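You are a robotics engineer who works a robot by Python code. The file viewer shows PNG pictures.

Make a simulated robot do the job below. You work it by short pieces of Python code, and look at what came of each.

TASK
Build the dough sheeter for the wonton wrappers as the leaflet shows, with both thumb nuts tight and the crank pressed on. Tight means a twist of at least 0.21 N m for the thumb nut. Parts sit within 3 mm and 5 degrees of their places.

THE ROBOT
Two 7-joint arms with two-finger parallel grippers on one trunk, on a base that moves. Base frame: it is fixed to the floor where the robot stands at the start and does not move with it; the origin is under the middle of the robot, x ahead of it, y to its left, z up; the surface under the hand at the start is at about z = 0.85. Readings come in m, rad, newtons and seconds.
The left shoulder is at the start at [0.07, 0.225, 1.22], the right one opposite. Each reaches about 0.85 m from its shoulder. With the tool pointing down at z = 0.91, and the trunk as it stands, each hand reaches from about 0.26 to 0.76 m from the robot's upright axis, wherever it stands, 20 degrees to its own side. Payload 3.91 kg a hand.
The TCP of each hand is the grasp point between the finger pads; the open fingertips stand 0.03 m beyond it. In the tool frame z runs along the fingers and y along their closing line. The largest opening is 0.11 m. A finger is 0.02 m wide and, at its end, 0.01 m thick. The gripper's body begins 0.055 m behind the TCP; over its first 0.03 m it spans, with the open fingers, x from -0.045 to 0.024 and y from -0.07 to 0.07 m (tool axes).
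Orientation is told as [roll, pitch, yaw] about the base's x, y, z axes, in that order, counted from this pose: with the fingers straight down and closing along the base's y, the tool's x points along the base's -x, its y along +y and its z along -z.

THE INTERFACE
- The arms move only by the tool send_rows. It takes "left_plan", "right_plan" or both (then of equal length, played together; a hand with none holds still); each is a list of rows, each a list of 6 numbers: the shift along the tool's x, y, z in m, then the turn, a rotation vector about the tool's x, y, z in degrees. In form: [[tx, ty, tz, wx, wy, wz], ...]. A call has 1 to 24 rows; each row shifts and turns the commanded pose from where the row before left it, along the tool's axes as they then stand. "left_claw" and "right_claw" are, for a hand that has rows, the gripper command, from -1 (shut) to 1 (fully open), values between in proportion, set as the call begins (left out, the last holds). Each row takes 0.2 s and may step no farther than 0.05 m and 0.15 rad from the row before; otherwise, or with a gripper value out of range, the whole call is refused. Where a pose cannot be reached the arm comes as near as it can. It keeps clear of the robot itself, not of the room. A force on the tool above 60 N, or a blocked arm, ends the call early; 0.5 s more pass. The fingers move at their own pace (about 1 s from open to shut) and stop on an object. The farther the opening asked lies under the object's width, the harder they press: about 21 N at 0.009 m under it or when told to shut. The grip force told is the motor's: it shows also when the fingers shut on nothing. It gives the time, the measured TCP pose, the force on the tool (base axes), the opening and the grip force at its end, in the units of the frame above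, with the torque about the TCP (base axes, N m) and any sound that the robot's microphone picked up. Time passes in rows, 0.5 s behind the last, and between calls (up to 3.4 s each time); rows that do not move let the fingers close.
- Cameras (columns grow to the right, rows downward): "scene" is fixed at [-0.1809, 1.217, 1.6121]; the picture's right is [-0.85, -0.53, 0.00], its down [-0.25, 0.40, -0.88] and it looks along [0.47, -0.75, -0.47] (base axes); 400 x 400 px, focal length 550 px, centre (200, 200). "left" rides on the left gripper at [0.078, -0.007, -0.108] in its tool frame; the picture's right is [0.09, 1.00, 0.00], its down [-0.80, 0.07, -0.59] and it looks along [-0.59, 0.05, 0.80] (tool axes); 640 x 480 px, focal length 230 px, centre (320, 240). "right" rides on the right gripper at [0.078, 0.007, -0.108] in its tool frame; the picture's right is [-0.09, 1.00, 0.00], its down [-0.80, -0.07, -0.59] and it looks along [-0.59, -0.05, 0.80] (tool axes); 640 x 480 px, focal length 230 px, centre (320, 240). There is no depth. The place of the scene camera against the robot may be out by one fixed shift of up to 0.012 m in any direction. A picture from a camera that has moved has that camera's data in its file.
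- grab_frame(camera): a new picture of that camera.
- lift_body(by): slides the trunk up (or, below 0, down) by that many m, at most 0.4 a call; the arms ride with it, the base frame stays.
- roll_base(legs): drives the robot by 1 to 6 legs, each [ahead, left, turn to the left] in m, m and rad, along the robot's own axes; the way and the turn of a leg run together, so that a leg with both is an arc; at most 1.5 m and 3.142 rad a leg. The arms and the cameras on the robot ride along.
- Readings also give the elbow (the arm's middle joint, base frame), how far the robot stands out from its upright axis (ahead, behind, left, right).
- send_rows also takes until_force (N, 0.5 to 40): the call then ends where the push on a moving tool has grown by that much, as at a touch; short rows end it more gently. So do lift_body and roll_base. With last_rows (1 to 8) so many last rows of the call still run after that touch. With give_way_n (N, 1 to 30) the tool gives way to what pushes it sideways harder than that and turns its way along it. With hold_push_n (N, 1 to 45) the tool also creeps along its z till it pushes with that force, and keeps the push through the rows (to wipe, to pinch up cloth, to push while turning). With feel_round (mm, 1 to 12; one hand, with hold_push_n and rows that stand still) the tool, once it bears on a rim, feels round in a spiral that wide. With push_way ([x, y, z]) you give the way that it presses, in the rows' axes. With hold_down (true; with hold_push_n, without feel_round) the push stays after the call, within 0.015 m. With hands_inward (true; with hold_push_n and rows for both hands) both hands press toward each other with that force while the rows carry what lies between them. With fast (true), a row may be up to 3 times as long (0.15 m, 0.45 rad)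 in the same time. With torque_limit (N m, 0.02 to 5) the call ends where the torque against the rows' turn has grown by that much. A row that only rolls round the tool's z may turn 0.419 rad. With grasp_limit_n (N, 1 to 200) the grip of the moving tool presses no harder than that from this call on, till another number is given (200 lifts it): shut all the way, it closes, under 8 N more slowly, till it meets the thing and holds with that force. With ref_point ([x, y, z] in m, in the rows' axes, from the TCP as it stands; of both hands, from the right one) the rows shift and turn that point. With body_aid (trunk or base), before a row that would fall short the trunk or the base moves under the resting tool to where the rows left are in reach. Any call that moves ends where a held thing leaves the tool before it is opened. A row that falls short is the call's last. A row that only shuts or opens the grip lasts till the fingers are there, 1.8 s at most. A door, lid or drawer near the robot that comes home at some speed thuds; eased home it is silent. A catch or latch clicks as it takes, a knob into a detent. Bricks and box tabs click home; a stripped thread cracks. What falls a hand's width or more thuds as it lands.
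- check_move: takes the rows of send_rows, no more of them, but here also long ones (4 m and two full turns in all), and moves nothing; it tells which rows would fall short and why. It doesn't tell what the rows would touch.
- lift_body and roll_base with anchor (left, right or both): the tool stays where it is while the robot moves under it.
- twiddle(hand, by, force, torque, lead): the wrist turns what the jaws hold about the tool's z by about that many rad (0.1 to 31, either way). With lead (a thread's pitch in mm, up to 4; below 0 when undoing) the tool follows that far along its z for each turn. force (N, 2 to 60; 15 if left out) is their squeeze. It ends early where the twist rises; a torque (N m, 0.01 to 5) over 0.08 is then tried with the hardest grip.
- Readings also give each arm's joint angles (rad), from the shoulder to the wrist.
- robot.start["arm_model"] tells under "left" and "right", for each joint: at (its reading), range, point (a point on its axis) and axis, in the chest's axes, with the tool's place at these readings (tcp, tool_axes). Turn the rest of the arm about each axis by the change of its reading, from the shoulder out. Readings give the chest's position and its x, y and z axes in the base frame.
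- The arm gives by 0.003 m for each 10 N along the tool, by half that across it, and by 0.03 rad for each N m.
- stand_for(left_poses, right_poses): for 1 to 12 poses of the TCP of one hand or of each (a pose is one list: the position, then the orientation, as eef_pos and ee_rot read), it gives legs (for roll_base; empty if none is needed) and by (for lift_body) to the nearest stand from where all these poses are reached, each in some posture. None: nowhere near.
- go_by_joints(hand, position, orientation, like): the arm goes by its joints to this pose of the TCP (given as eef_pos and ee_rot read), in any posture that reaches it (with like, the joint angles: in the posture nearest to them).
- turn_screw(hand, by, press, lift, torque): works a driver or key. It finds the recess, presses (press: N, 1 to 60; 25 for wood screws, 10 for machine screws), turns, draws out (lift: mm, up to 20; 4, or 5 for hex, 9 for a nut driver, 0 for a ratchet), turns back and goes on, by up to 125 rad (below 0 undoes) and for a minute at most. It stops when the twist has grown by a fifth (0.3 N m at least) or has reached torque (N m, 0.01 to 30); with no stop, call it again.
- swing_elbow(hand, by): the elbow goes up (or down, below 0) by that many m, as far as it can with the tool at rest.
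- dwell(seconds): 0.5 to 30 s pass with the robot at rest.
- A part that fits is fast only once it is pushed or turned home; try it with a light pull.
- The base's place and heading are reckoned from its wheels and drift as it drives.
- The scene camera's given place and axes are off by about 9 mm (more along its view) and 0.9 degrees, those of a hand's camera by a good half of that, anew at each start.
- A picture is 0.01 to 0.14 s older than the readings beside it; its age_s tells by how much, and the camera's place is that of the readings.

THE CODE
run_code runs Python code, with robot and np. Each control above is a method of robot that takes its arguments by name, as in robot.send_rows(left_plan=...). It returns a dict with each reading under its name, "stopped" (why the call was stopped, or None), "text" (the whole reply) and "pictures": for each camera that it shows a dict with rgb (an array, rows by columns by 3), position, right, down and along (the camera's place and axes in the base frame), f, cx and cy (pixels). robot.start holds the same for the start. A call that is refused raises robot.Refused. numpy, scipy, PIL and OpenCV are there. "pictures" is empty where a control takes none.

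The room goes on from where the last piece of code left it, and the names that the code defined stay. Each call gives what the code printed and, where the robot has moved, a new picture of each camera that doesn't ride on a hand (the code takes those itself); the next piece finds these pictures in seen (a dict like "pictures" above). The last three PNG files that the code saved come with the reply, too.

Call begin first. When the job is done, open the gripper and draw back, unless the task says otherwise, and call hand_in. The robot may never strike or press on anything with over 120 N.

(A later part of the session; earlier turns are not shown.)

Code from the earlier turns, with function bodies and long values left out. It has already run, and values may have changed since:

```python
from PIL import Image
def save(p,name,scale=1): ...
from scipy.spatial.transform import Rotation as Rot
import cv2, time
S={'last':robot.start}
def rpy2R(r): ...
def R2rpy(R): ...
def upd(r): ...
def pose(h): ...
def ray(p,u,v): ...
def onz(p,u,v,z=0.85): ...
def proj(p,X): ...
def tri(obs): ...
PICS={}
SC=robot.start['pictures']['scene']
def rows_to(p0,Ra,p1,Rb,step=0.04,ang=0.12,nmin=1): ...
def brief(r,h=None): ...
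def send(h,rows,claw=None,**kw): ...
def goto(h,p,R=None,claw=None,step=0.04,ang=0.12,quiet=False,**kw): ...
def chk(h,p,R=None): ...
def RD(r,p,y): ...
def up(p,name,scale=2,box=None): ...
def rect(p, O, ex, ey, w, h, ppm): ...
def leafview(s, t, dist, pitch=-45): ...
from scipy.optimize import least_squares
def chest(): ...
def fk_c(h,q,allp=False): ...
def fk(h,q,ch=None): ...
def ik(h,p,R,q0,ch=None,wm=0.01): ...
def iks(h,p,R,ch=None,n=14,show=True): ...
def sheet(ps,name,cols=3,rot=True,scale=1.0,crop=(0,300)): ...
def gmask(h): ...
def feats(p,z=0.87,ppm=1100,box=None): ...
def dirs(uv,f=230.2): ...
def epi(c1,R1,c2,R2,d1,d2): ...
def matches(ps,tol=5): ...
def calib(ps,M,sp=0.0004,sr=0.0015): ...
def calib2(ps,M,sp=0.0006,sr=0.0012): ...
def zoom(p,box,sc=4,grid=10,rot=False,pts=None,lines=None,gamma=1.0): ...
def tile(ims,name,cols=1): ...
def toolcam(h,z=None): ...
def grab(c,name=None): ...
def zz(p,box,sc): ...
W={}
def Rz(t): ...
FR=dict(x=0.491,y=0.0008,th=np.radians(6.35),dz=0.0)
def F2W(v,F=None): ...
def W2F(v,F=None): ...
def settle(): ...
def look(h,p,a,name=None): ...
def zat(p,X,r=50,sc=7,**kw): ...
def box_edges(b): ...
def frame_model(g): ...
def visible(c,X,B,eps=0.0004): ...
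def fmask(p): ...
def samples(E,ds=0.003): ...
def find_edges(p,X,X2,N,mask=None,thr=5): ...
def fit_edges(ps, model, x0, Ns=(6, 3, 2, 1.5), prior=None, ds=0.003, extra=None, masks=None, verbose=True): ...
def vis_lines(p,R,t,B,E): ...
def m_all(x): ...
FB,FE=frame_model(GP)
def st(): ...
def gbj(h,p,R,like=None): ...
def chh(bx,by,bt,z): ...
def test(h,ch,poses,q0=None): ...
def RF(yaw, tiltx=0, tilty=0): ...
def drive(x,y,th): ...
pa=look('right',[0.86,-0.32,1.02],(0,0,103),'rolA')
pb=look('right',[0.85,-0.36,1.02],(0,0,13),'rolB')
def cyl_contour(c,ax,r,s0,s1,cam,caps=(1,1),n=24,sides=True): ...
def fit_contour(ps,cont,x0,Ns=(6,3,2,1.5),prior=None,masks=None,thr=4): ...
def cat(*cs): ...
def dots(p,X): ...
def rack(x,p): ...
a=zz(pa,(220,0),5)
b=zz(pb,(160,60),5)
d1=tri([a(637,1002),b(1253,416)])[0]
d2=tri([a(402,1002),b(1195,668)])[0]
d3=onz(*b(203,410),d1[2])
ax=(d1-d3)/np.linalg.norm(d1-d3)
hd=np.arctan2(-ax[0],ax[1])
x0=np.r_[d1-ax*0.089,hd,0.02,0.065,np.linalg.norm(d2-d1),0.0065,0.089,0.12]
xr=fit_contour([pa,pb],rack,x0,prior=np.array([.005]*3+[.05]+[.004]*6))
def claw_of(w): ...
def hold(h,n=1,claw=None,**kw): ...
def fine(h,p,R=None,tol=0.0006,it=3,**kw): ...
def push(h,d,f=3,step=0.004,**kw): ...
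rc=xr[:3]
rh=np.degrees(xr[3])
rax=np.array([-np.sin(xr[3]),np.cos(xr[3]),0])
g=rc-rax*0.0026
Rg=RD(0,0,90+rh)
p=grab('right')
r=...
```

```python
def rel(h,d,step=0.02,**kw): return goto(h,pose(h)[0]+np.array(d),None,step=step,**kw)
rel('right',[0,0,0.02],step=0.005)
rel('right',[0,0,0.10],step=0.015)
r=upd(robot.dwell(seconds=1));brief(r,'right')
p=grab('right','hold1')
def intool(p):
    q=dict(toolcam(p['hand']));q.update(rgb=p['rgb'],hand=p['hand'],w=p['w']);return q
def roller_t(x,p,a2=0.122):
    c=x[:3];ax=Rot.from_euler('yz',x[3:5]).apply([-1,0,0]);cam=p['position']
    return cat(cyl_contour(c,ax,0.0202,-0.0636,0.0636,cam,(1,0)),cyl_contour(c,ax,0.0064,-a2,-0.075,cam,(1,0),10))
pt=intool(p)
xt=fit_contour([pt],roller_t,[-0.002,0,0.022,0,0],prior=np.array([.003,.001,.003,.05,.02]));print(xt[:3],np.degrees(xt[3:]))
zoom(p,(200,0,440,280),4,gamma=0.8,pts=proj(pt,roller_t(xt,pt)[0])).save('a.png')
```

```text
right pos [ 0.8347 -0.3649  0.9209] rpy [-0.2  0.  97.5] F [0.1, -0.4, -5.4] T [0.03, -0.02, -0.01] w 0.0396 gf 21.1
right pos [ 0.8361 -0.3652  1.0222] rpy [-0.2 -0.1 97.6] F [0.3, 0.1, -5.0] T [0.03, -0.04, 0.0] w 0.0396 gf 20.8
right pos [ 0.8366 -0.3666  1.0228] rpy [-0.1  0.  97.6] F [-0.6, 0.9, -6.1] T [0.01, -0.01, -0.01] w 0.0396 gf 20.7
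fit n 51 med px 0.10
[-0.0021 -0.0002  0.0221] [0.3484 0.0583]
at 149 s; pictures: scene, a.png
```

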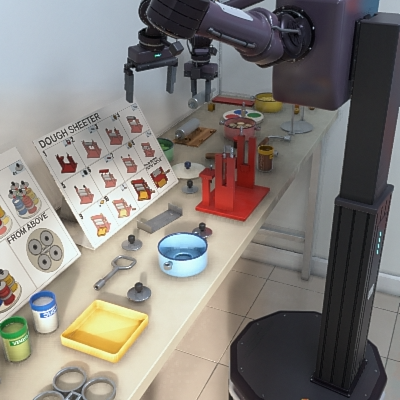

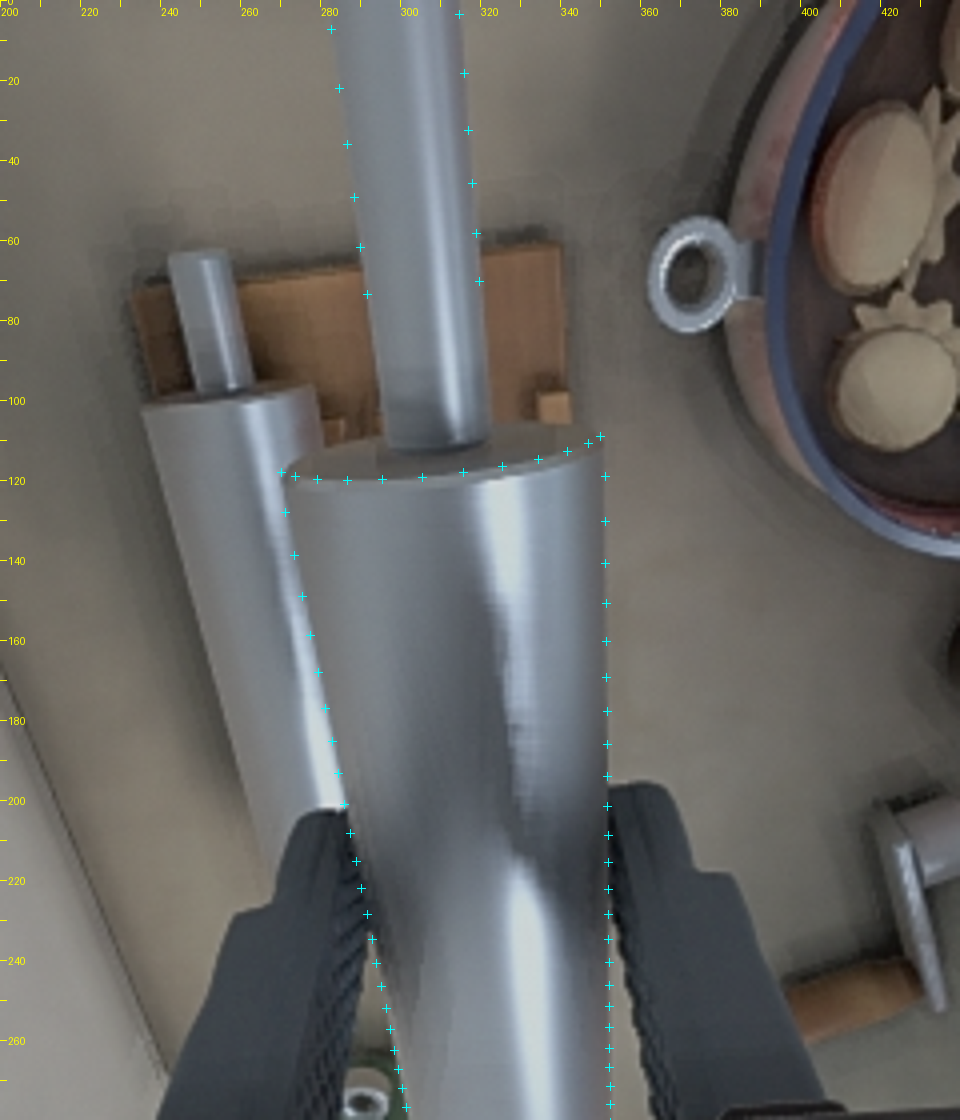

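```python
goto('right',[0.80,-0.36,1.14],RD(0,0,97),step=0.025)
drive(0.02,0.05,0)
def place_pose(Xf,Rt,off): # tool pose so that tool-frame point off lies at frame point Xf
    return F2W(Xf)-Rt@np.array(off)
Rt=RF(90,0,-30)
offR=xt[:3].copy()
goto('right',place_pose([0,0,1.10],Rt,offR),Rt,step=0.025)
upd(robot.dwell(seconds=0.5))
p1=grab('right','ins1')
def hullmask(m,p,Xs,grow=3):
    uv=proj(p,Xs);z=np.zeros_like(m);cv2.fillConvexPoly(z,cv2.convexHull(np.clip(uv,-3000,3000).astype(np.int32)),255)
    m[cv2.dilate(z,np.ones((2*grow+1,2*grow+1),np.uint8))>0]=0;return m
def cylpts(c,ax,r,s0,s1):
    e1=np.cross(ax,[0.3,0.5,0.81]);e1/=np.linalg.norm(e1);e2=np.cross(ax,e1)
    return np.array([c+ax*s+r*(np.cos(t)*e1+np.sin(t)*e2) for s in(s0,s1) for t in np.linspace(0,6.28,16)])
def rollmask(p,off):
    m=fmask(p);tc=toolcam(p['hand']);ax=np.array([-1.,0,0])
    hullmask(m,tc,cylpts(off,ax,0.0205,-0.064,0.064));hullmask(m,tc,cylpts(off,ax,0.007,-0.123,0.09));return m
def locate(ps,masks=None,Ns=(10,6,3,2,1.5),extra=None,commit=True,dz=True):
    def m(x): return Rz(x[2]),np.array([x[0],x[1],x[3]]),FB,FE
    x0=np.array([FR['x'],FR['y'],FR['th'],FR['dz']])
    x=fit_edges(ps,m,x0,Ns=Ns,prior=np.array([.02,.02,.05,.002 if dz else 1e-5]),masks=masks,extra=extra)
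    print('frame',x[:2],'th %.2f'%np.degrees(x[2]),'dz %.4f'%x[3],'change mm',np.round((x-x0)[[0,1,3]]*1e3,1),'deg %.2f'%np.degrees(x[2]-x0[2]))
    if commit: FR.update(x=x[0],y=x[1],th=x[2],dz=x[3])
    return m(x)
M=locate([p1],[rollmask(p1,offR)])
zoom(p1,(60,0,460,280),4,gamma=0.8,lines=vis_lines(p1,*M),grid=20).save('a.png')
```

```text
right pos [ 0.7983 -0.3583  1.1382] rpy [-0.3  0.  97.1] F [0.1, 0.3, -5.8] T [-0.01, 0.01, -0.01] w 0.0396 gf 20.6
base [0.0183, 0.0456, 0.001] None
right pos [0.477  0.0006 1.1208] rpy [-29.8   0.1  96.4] F [0.5, -0.4, -6.3] T [-0.02, 0.08, 0.02] w 0.0396 gf 20.8
fit n 512 med px 0.17
frame [ 0.4887 -0.0013] th 6.47 dz -0.0008 change mm [-2.5 -2.1 -0.8] deg 0.15
at 156 s; pictures: scene, a.png
```

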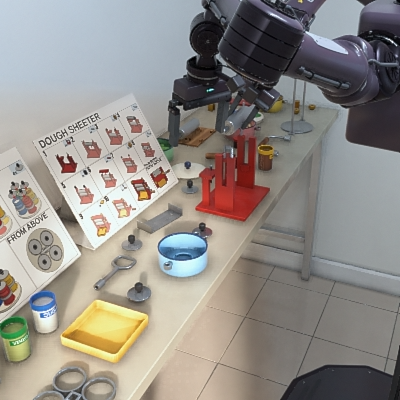

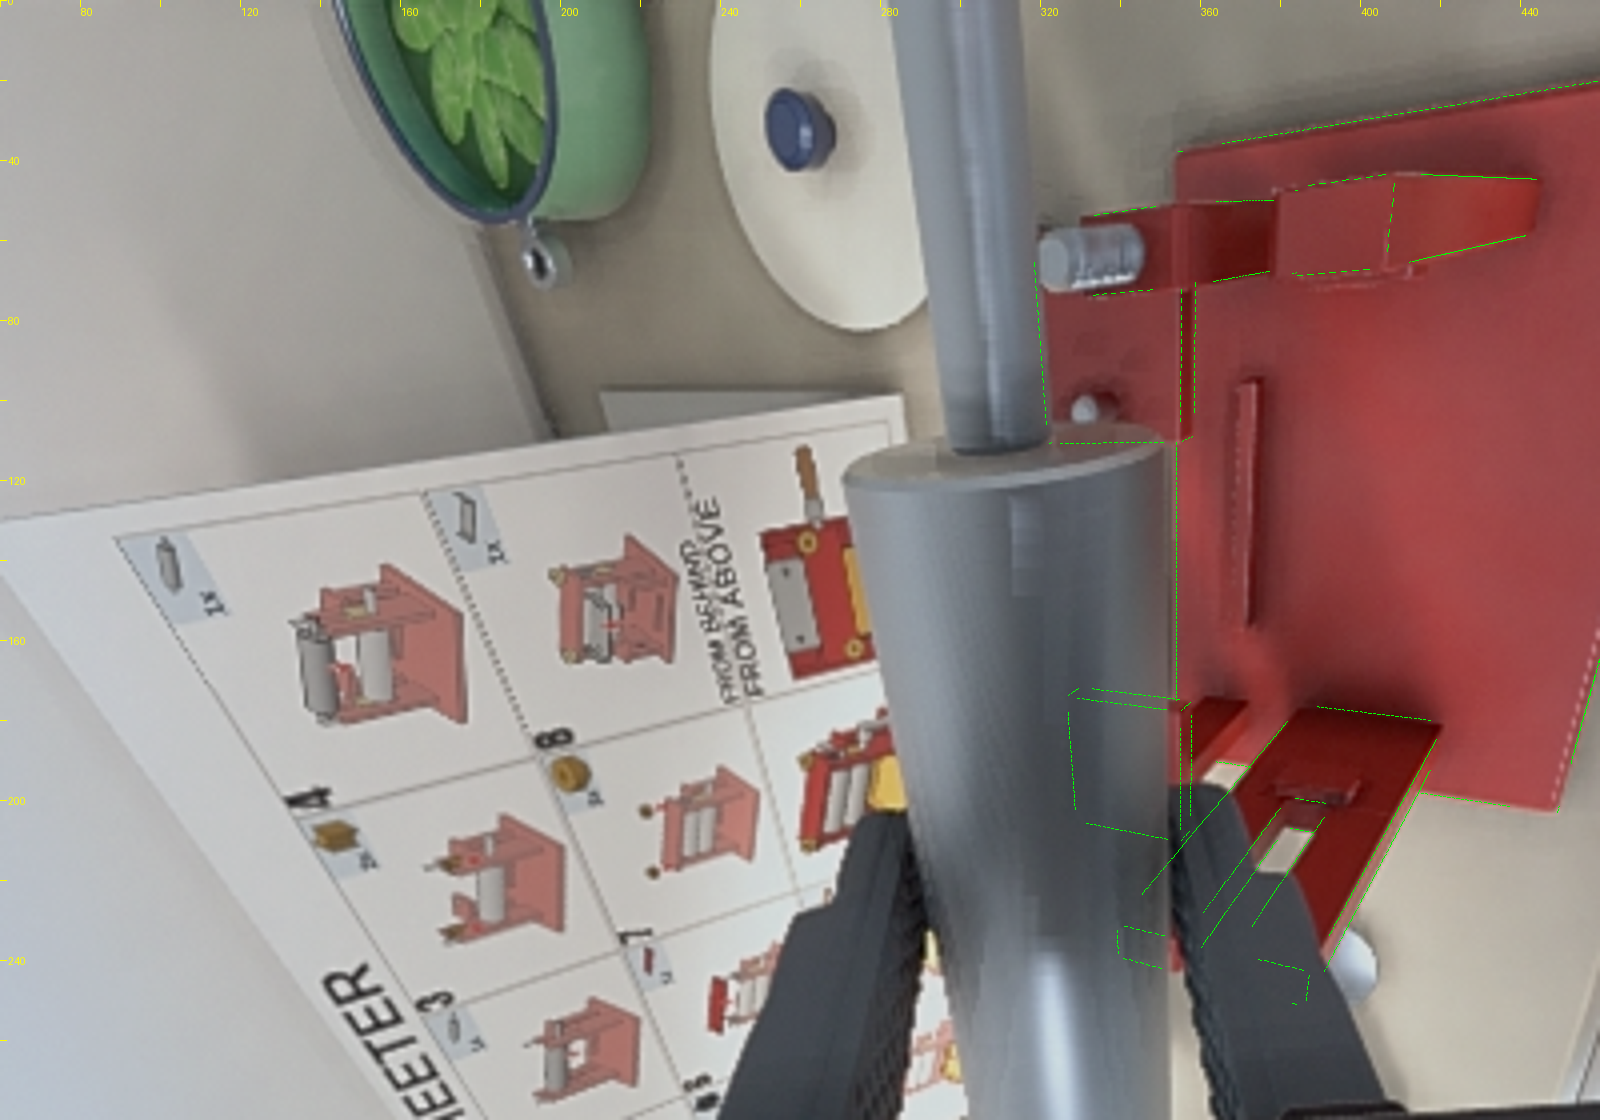

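```python
Rt=RF(90,0,-30)
fine('right',place_pose([0,0,1.038],Rt,offR),Rt,step=0.012)
upd(robot.dwell(seconds=0.5))
p2=grab('right','ins2');pt=intool(p2)
xt=fit_contour([pt],roller_t,xt,Ns=(3,2,1.5),prior=np.array([.003,.001,.003,.05,.02]));print(xt[:3],np.degrees(xt[3:]))
M=locate([p2],[rollmask(p2,offR)],Ns=(4,2,1.5))
def tool2world(p,X): # through the picture's own camera pose
    tc=toolcam(p['hand']);At=np.stack([tc['right'],tc['down'],tc['along']],1);Aw=np.stack([p['right'],p['down'],p['along']],1)
    return (np.asarray(X)-tc['position'])@At@Aw.T+p['position']
def rolends(p,x):
    ax=Rot.from_euler('yz',x[3:5]).apply([-1,0,0]);return W2F(tool2world(p,[x[:3]-ax*0.076,x[:3],x[:3]+ax*0.076]))
print(rolends(p2,xt))
zoom(p2,(160,0,560,280),4,gamma=0.8,lines=vis_lines(p2,*M),grid=20).save('a.png')
```

```text
right pos [ 0.4786 -0.0055  1.056 ] rpy [-29.9   0.3  96.4] F [-0.9, -0.6, -6.8] T [-0.02, 0.1, 0.02] w 0.0396 gf 21.3
fit n 47 med px 0.20
[-0.001   0.0008  0.0188] [ 1.4339 -0.1832]
fit n 421 med px 0.14
frame [ 0.4887 -0.0022] th 6.51 dz -0.0001 change mm [-0.  -0.9  0.7] deg 0.04
[[-0.0024 -0.077   1.0422]
 [-0.0017 -0.001   1.0399]
 [-0.0009  0.0749  1.0376]]
at 160 s; pictures: scene, a.png
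```

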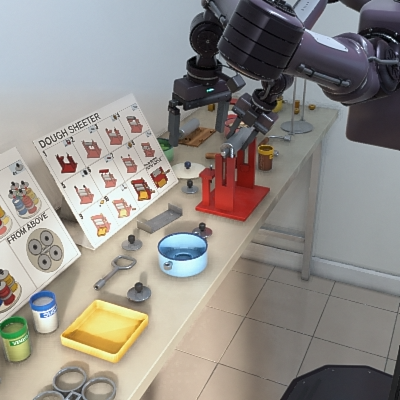

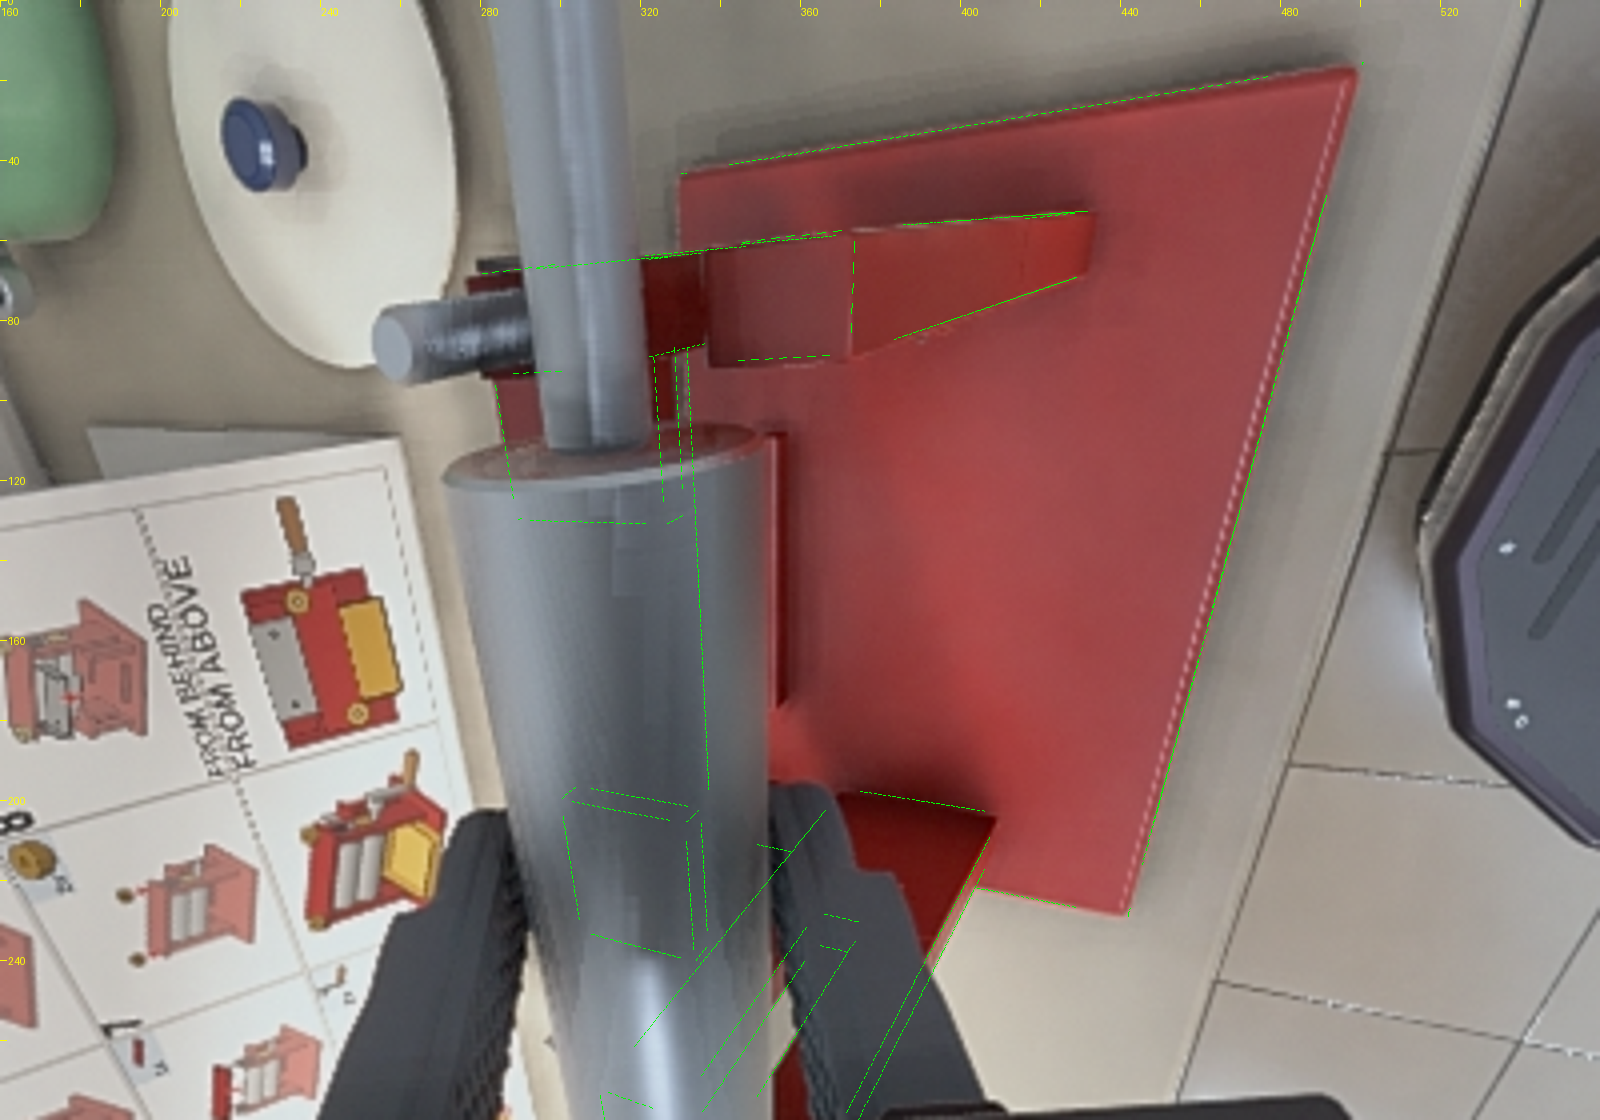

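```python
x_=np.r_[offR,0.006,0.001];print(rolends(p2,x_))
c_=rolends(p2,x_)[1]
d=Rz(FR['th'])@np.array([-c_[0],-c_[1],0]);rel('right',d)
r=push('right',[0,0,-0.04],f=4,step=0.003)
upd(robot.dwell(seconds=0.5));brief(S['last'],'right')
p3=grab('right');M=locate([p3],[rollmask(p3,offR)],Ns=(3,2,1.5));print(rolends(p3,x_))
zoom(p3,(160,0,560,280),4,gamma=0.8,lines=vis_lines(p3,*M),grid=20).save('a.png')
```

```text
[[ 0.0006 -0.0759  1.0384]
 [ 0.0009  0.0001  1.0376]
 [ 0.0012  0.0761  1.0367]]
right pos [ 0.4769 -0.0067  1.0566] rpy [-29.9   0.3  96.4] F [-0.2, -1.0, -6.0] T [-0.01, 0.07, -0.05] w 0.0396 gf 21.0
right pos [ 0.4782 -0.0055  1.0142] rpy [-29.9   0.3  96.4] F [0.0, 0.7, -5.9] T [-0.01, 0.05, -0.01] w 0.0396 gf 20.6
right pos [ 0.4782 -0.0056  1.0143] rpy [-29.9   0.3  96.4] F [0.0, 0.5, -6.3] T [-0.02, 0.07, -0.03] w 0.0396 gf 20.7
fit n 354 med px 0.11
frame [ 0.4879 -0.0022] th 6.60 dz -0.0007 change mm [-0.8  0.  -0.6] deg 0.09
[[ 0.0001 -0.076   0.9976]
 [ 0.0005  0.      0.9968]
 [ 0.0009  0.076   0.996 ]]
at 164 s; pictures: scene, a.png
```

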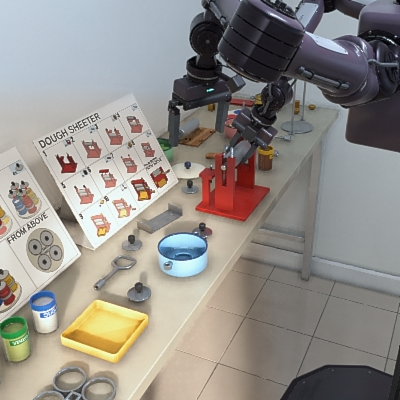

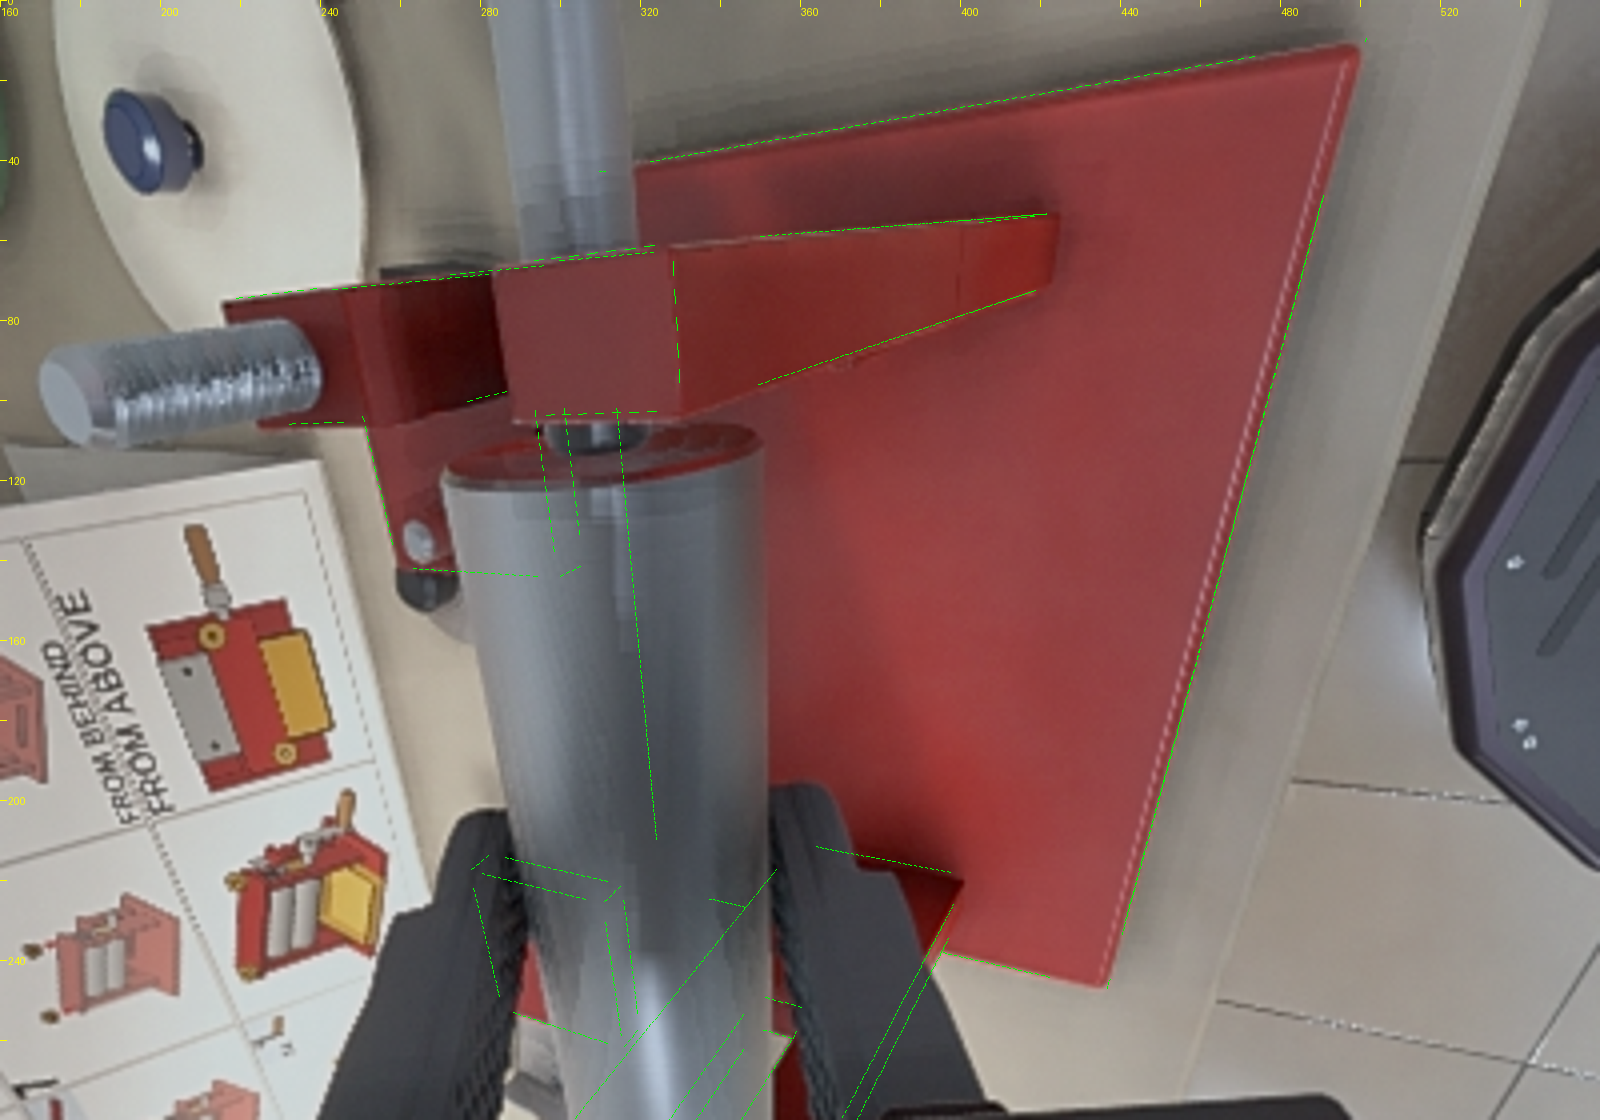

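```python
r=push('right',[0,0,-0.056],f=5,step=0.003)
upd(robot.dwell(seconds=0.5));brief(S['last'],'right')
p3=grab('right');M=locate([p3],[rollmask(p3,offR)],Ns=(3,2,1.5),commit=False);print(rolends(p3,x_))
zoom(p3,(100,0,560,280),3,gamma=0.8,lines=vis_lines(p3,*M),grid=20).save('a.png')
```

```text
right pos [ 0.4784 -0.0055  0.9635] rpy [-29.9   0.2  96.3] F [0.6, 0.5, -3.9] T [0.02, 0.05, -0.11] w 0.0396 gf 20.6
STOPPED: stopped in row 19 (right hand): the force on the tool changed by as much as was asked; the commanded pose now lies on the row's line, as far along as the tool got
right pos [ 0.4784 -0.0055  0.9635] rpy [-29.9   0.2  96.3] F [1.1, -0.2, -4.6] T [0.04, 0.02, -0.03] w 0.0396 gf 20.7
fit n 421 med px 0.17
frame [ 0.4886 -0.0016] th 6.40 dz 0.0001 change mm [0.7 0.6 0.8] deg -0.20
[[ 0.0006 -0.0764  0.9464]
 [ 0.0012 -0.0004  0.9457]
 [ 0.0017  0.0756  0.9451]]
at 169 s; pictures: scene, a.png
```

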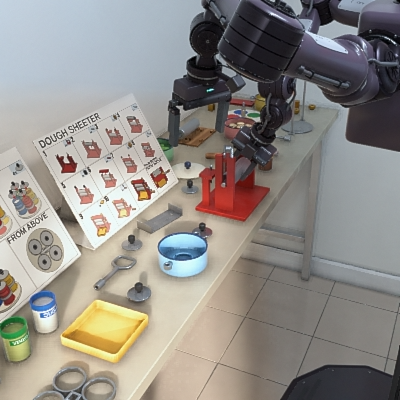

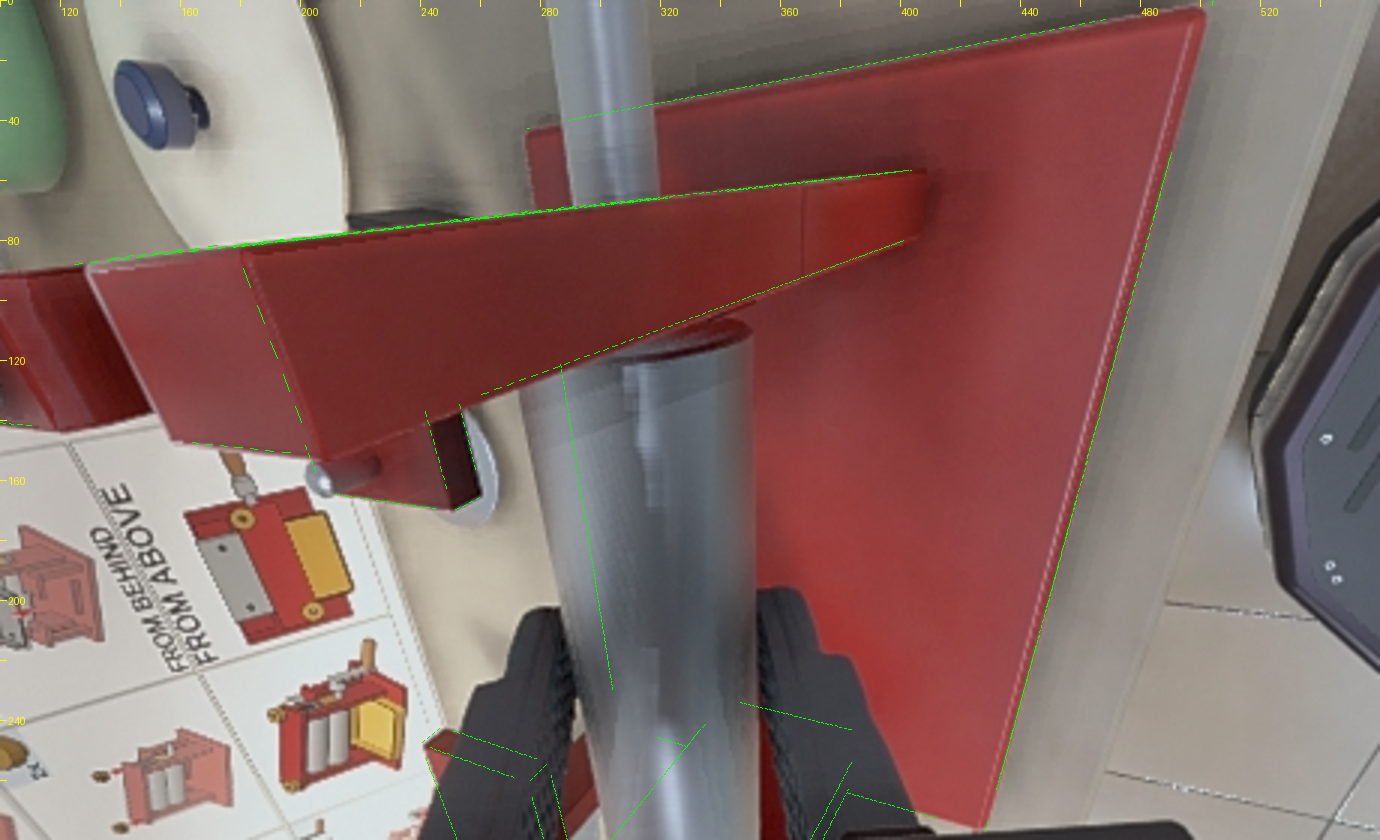

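```python
rel('right',[0,0,-0.001])
brief(hold('right',4,claw_of(0.056)),'right')
def back(h,d,step=0.01): return rel(h,-pose(h)[1][:,2]*d,step=step)
back('right',0.06)
rel('right',[0,0,0.10])
upd(robot.dwell(seconds=0.5));p=grab('right')
up(p,'a.png',3,(100,0,560,280))
```

```text
right pos [ 0.4786 -0.0053  0.9634] rpy [-30.    0.2  96.5] F [-0.6, -1.4, -1.2] T [0.06, 0.02, -0.07] w 0.0396 gf 20.9
right pos [ 0.4791 -0.0051  0.9645] rpy [-30.    0.3  96.5] F [-0.5, 0.2, 0.1] T [0.0, 0.01, 0.03] w 0.0554 gf 0.0
right pos [ 0.4488 -0.0082  1.0155] rpy [-30.    0.3  96.5] F [-0.3, -0.2, 0.4] T [-0.02, 0.02, 0.0] w 0.0554 gf 0.1
right pos [ 0.4482 -0.0089  1.114 ] rpy [-30.    0.3  96.5] F [0.7, 0.2, -0.5] T [-0.01, 0.0, -0.02] w 0.0554 gf 0.0
at 176 s; pictures: scene, a.png
```

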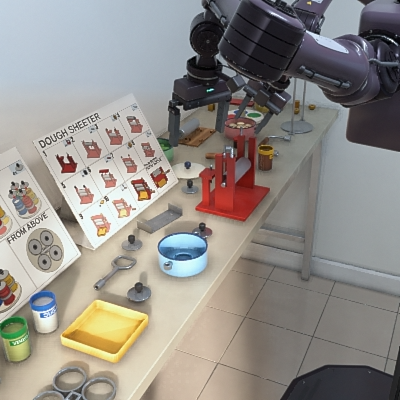

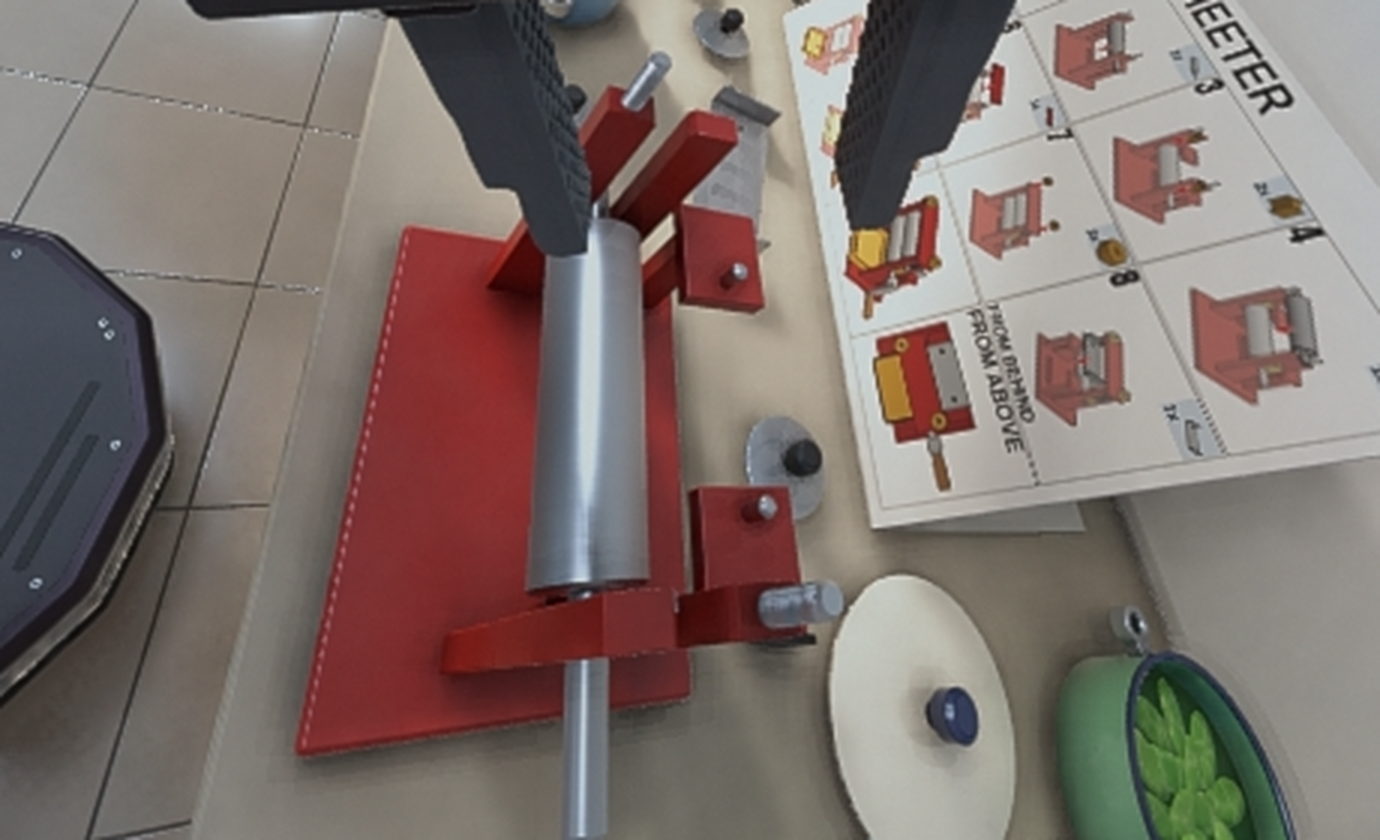

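```python
s1=PICS['sr1'];U=lambda x,y:(640-x/2,480-y/2)
for n,xy in dict(rod1=(935,712),rod2=(1085,680),brass=(1178,582),nutA=(1123,610),nutB=(1238,648),tableside1=(985,385),tableside2=(1250,620),barend=(995,460),front=(1280,795)).items(): print(n,onz(s1,*U(*xy),0.86))
print(tri([(s1,*U(1145,620)),(SC,738/2.5,192/2.5)]))
goto('right',[0.52,-0.22,1.23],RD(0,0,0),claw=1)
st()
```

```text
rod1 [ 0.5635 -0.5639  0.86  ]
rod2 [ 0.5856 -0.7079  0.86  ]
brass [ 0.6754 -0.8591  0.86  ]
nutA [ 0.648  -0.7842  0.86  ]
nutB [ 0.6095 -0.8665  0.86  ]
tableside1 [ 0.9741 -0.8063  0.86  ]
tableside2 [ 0.6351 -0.8995  0.86  ]
barend [ 0.8387 -0.753   0.86  ]
front [ 0.4985 -0.8079  0.86  ]
(array([ 0.5525, -0.5444,  1.0899]), [[-10.7, -7.3], [-2.4, 0.3]])
right pos [ 0.519  -0.22    1.2296] rpy [ 0.   0.  -0.2] F [-1.1, 0.8, 0.5] T [-0.04, 0.02, -0.01] w 0.1101 gf 0.0
left [0.3999 0.3263 1.2076] [ -0.1  -9.9 -19.8] q [2.721, 1.206, -2.351, 2.306, -1.436, 0.367, 2.234] el [0.1535, 0.5514, 1.4486]
right [ 0.519  -0.22    1.2296] [ 0.   0.  -0.2] q [2.433, 0.7, -2.327, 1.688, -1.375, 0.599, 2.375] el [0.2546, -0.3576, 1.5158]
base [0.0179, 0.0458, 0.001] chest [0.0231, 0.0489, 1.3453] out [0.552, 0.265, 0.576, 0.488]
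at 179 s; pictures: scene
```

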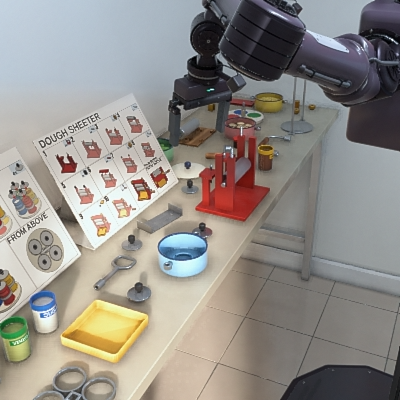

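```python
drive(0.24,-0.28,0); st()
upd(robot.dwell(seconds=0.5));pa=grab('right','far1');up(pa,'a.png',3,(0,0,640,290))
pb=look('right',[0.78,-0.66,1.20],(0,0,-10),'far2');up(pb,'b.png',3,(0,0,640,290));st()
```

```text
base [0.2434, -0.2788, -0.001] None
left [ 0.6222 -0.004   1.2087] [  0.2  -9.7 -19.7] q [2.726, 1.213, -2.351, 2.311, -1.442, 0.367, 2.232] el [0.3703, 0.2233, 1.4468]
right [ 0.7417 -0.5504  1.2294] [ 0.1  0.1 -0.2] q [2.436, 0.702, -2.323, 1.693, -1.379, 0.599, 2.377] el [0.4756, -0.6865, 1.5184]
base [0.2434, -0.2788, -0.001] chest [0.2466, -0.2834, 1.3437] out [0.555, 0.265, 0.573, 0.493]
right pos [ 0.7793 -0.661   1.1993] rpy [  0.1   0.  -10. ] F [0.1, -0.1, -0.1] T [0.01, 0.02, -0.01] w 0.1101 gf 0.0
left [ 0.6199 -0.0015  1.2096] [  0.1  -9.9 -19.7] q [2.721, 1.206, -2.349, 2.307, -1.436, 0.368, 2.234] el [0.369, 0.2185, 1.4451]
right [ 0.7795 -0.6606  1.1998] [  0.1   0.  -10. ] q [2.346, 0.745, -2.484, 1.386, -1.353, 0.59, 2.194] el [0.4843, -0.6978, 1.4944]
base [0.2434, -0.2787, -0.001] chest [0.2445, -0.2797, 1.3457] out [0.59, 0.265, 0.576, 0.497]
at 184 s; pictures: scene, a.png, b.png
```

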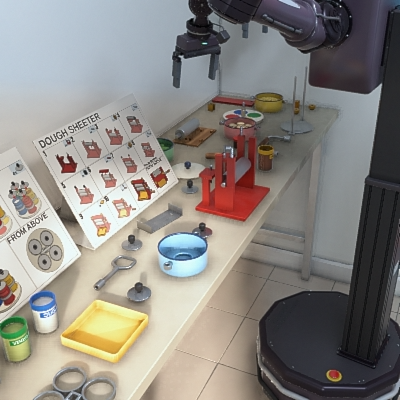

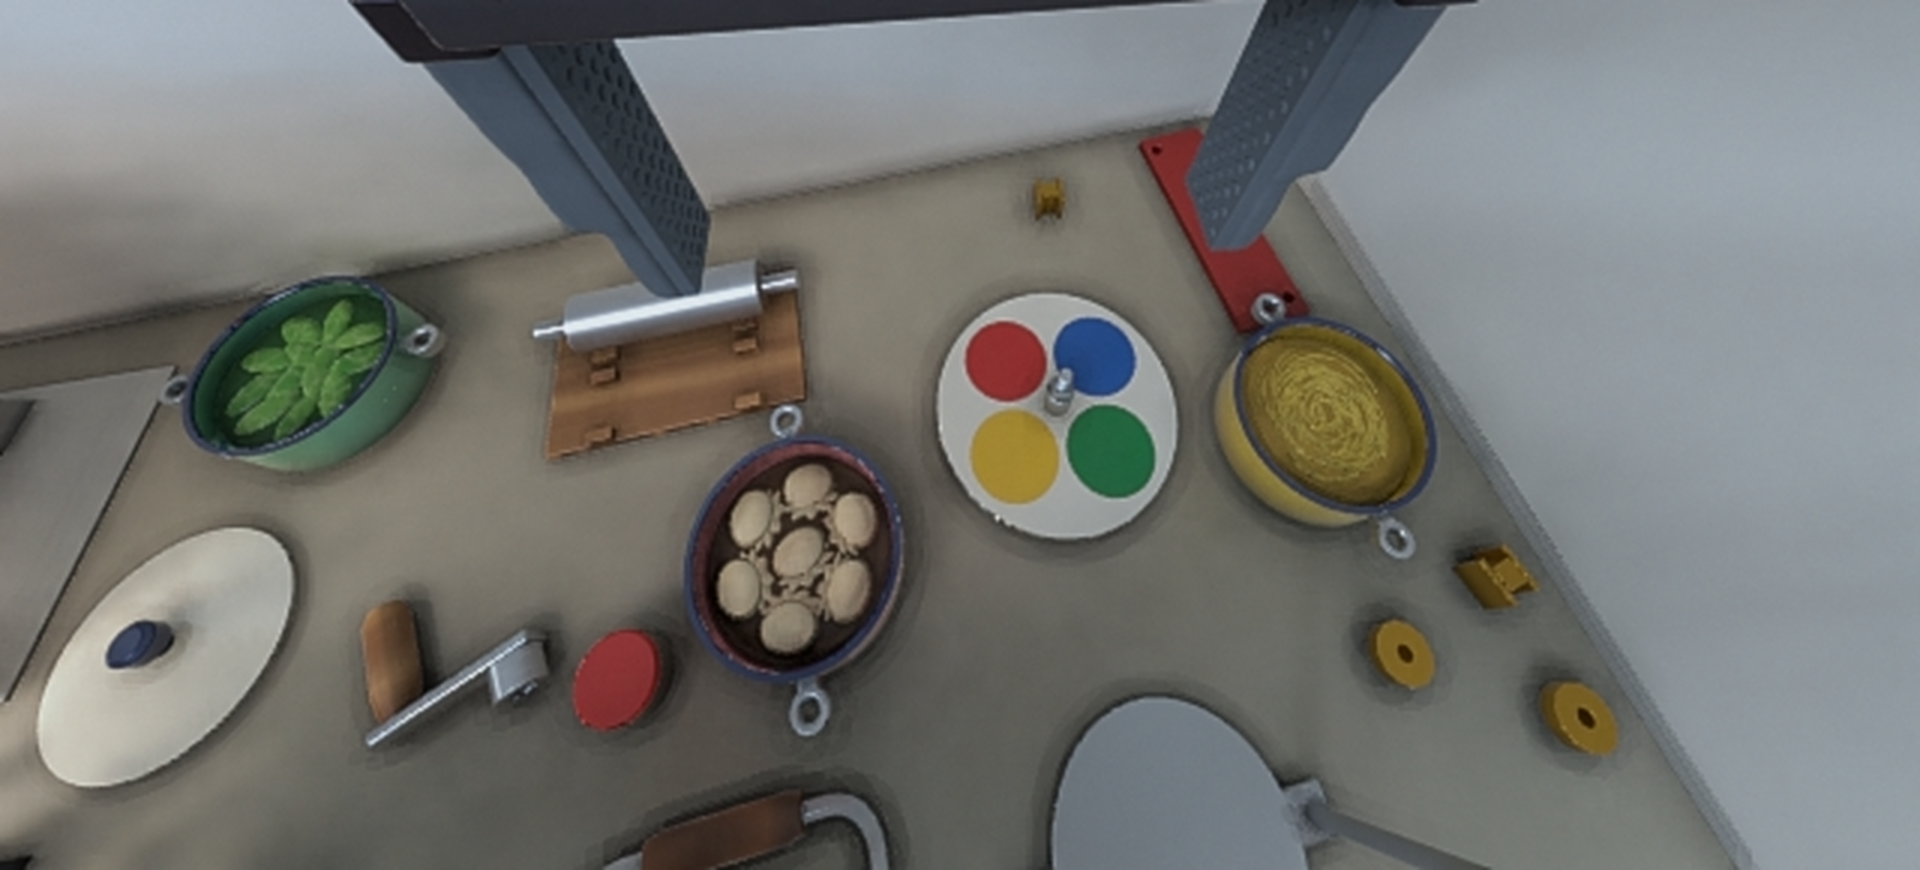

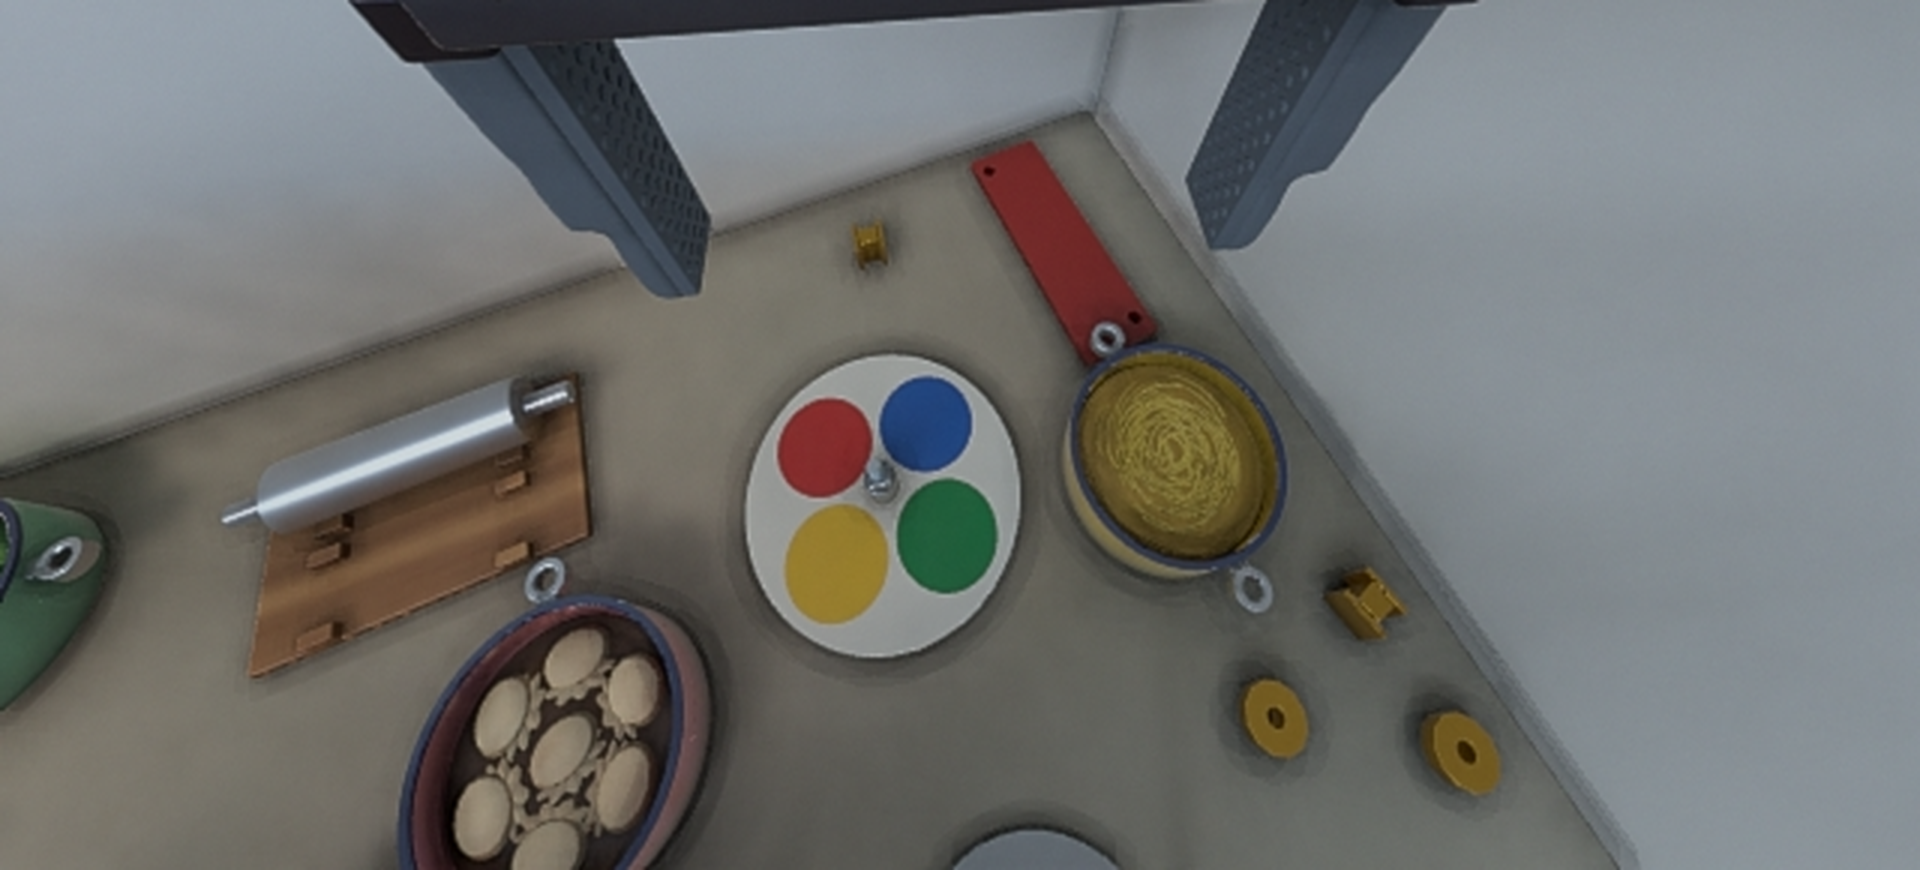

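```python
def uz(p,box,sc): return lambda x,y:(p,box[2]-x/sc,box[3]-y/sc)
a=uz(pa,(0,0,640,290),3);b=uz(pb,(0,0,640,290),3)
for k,v in dict(brassA=[a(1049,190),b(871,236)],brassB=[a(1511,570),b(1380,600)],nutA=[a(1405,653),b(1276,718)],nutB=[a(1586,718),b(1467,752)],holeFar=[a(1157,150),b(989,171)],holeNear=[a(1289,297),b(1135,318)],ring1=[a(1268,306),b(1107,338)],ring2=[a(1397,538),b(1253,591)],post=[a(1066,376),b(877,464)],ring3=[a(786,420),b(545,579)]).items():
    W[k],e_=tri(v);print(k,W[k],e_)
print('table corner',onz(*b(1090,110),0.851),'edge',onz(*b(1620,868),0.851),onz(*a(1738,868),0.851),'back',onz(*b(0,475),0.851))
for z in(0.1,0.85): print('skirt top if z',z,onz(*b(1640,862),z),onz(*a(1755,862),z),onz(*b(1110,110),z),onz(*a(1315,175),z))
print(tri([(s1,*U(1085,680)),a(1305,810)]))
```

```text
brassA [ 0.9644 -0.6438  0.8718] [[-0.0, 0.1], [-0.0, -0.1]]
brassB [ 0.6762 -0.8561  0.8846] [[-0.1, -0.1], [0.1, 0.1]]
nutA [ 0.646  -0.7842  0.8722] [[0.4, 0.4], [-0.5, -0.5]]
nutB [ 0.6103 -0.867   0.8693] [[0.6, 0.5], [-0.7, -0.5]]
holeFar [ 1.     -0.7441  0.8668] [[0.0, 0.3], [-0.1, -0.3]]
holeNear [ 0.857  -0.8042  0.8675] [[0.1, 0.2], [-0.2, -0.2]]
ring1 [ 0.8396 -0.7713  0.8964] [[0.0, 0.1], [-0.0, -0.1]]
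ring2 [ 0.6966 -0.7885  0.9036] [[0.2, 0.3], [-0.3, -0.3]]
post [ 0.8001 -0.6207  0.9147] [[0.2, 0.4], [-0.3, -0.5]]
ring3 [ 0.7953 -0.4465  0.8974] [[0.1, 0.3], [-0.2, -0.4]]
table corner [ 1.0508 -0.851   0.851 ] edge [ 0.5542 -0.9161  0.851 ] [ 0.5462 -0.9185  0.851 ] back [ 0.9523 -0.0957  0.851 ]
skirt top if z 0.1 [ 0.3076 -1.3964  0.1   ] [ 0.372 -1.524  0.1  ] [ 1.6101 -1.2408  0.1   ] [ 1.4479 -1.3984  0.1   ]
skirt top if z 0.85 [ 0.553  -0.9273  0.85  ] [ 0.5471 -0.9293  0.85  ] [ 1.047  -0.8683  0.85  ] [ 0.9716 -0.8797  0.85  ]
(array([ 0.5872, -0.7119,  0.855 ]), [[0.4, 0.2], [-0.4, -0.4]])
at 184 s; pictures: none, as the robot has not moved
```

```python
def zon(p,u,v,xy):
    o,d=ray(p,u,v);t=(np.array(xy)-o[:2])@d[:2]/(d[:2]@d[:2]);return o[2]+t*d[2]
print(zon(SC,738/2.5,192/2.5,(0.563,-0.564))-zon(SC,730/2.5,334/2.5,(0.563,-0.564)),zon(SC,306,67,(0.587,-0.712))-zon(SC,757/2.5,304/2.5,(0.587,-0.712)),zon(s1,*U(1145,620),(0.563,-0.564)))
ims=[zat(q,W[k],r=25,sc=12,gamma=0.6) for k in('brassA','brassB') for q in(pa,pb)]
tile(ims,'a.png',2)
im=Image.fromarray(np.asarray(robot.start['pictures']['scene']['rgb']).astype(np.uint8)).crop((100,0,400,200)).resize((1500,1000),Image.BICUBIC);im.save('b.png')
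```

```text
0.21154034903470287 0.21373161966045173 1.0691171585036976
box (265, 201, 315, 251) sc 12
box (324, 186, 374, 236) sc 12
box (111, 74, 161, 124) sc 12
box (155, 65, 205, 115) sc 12
at 184 s; pictures: a.png, b.png
```

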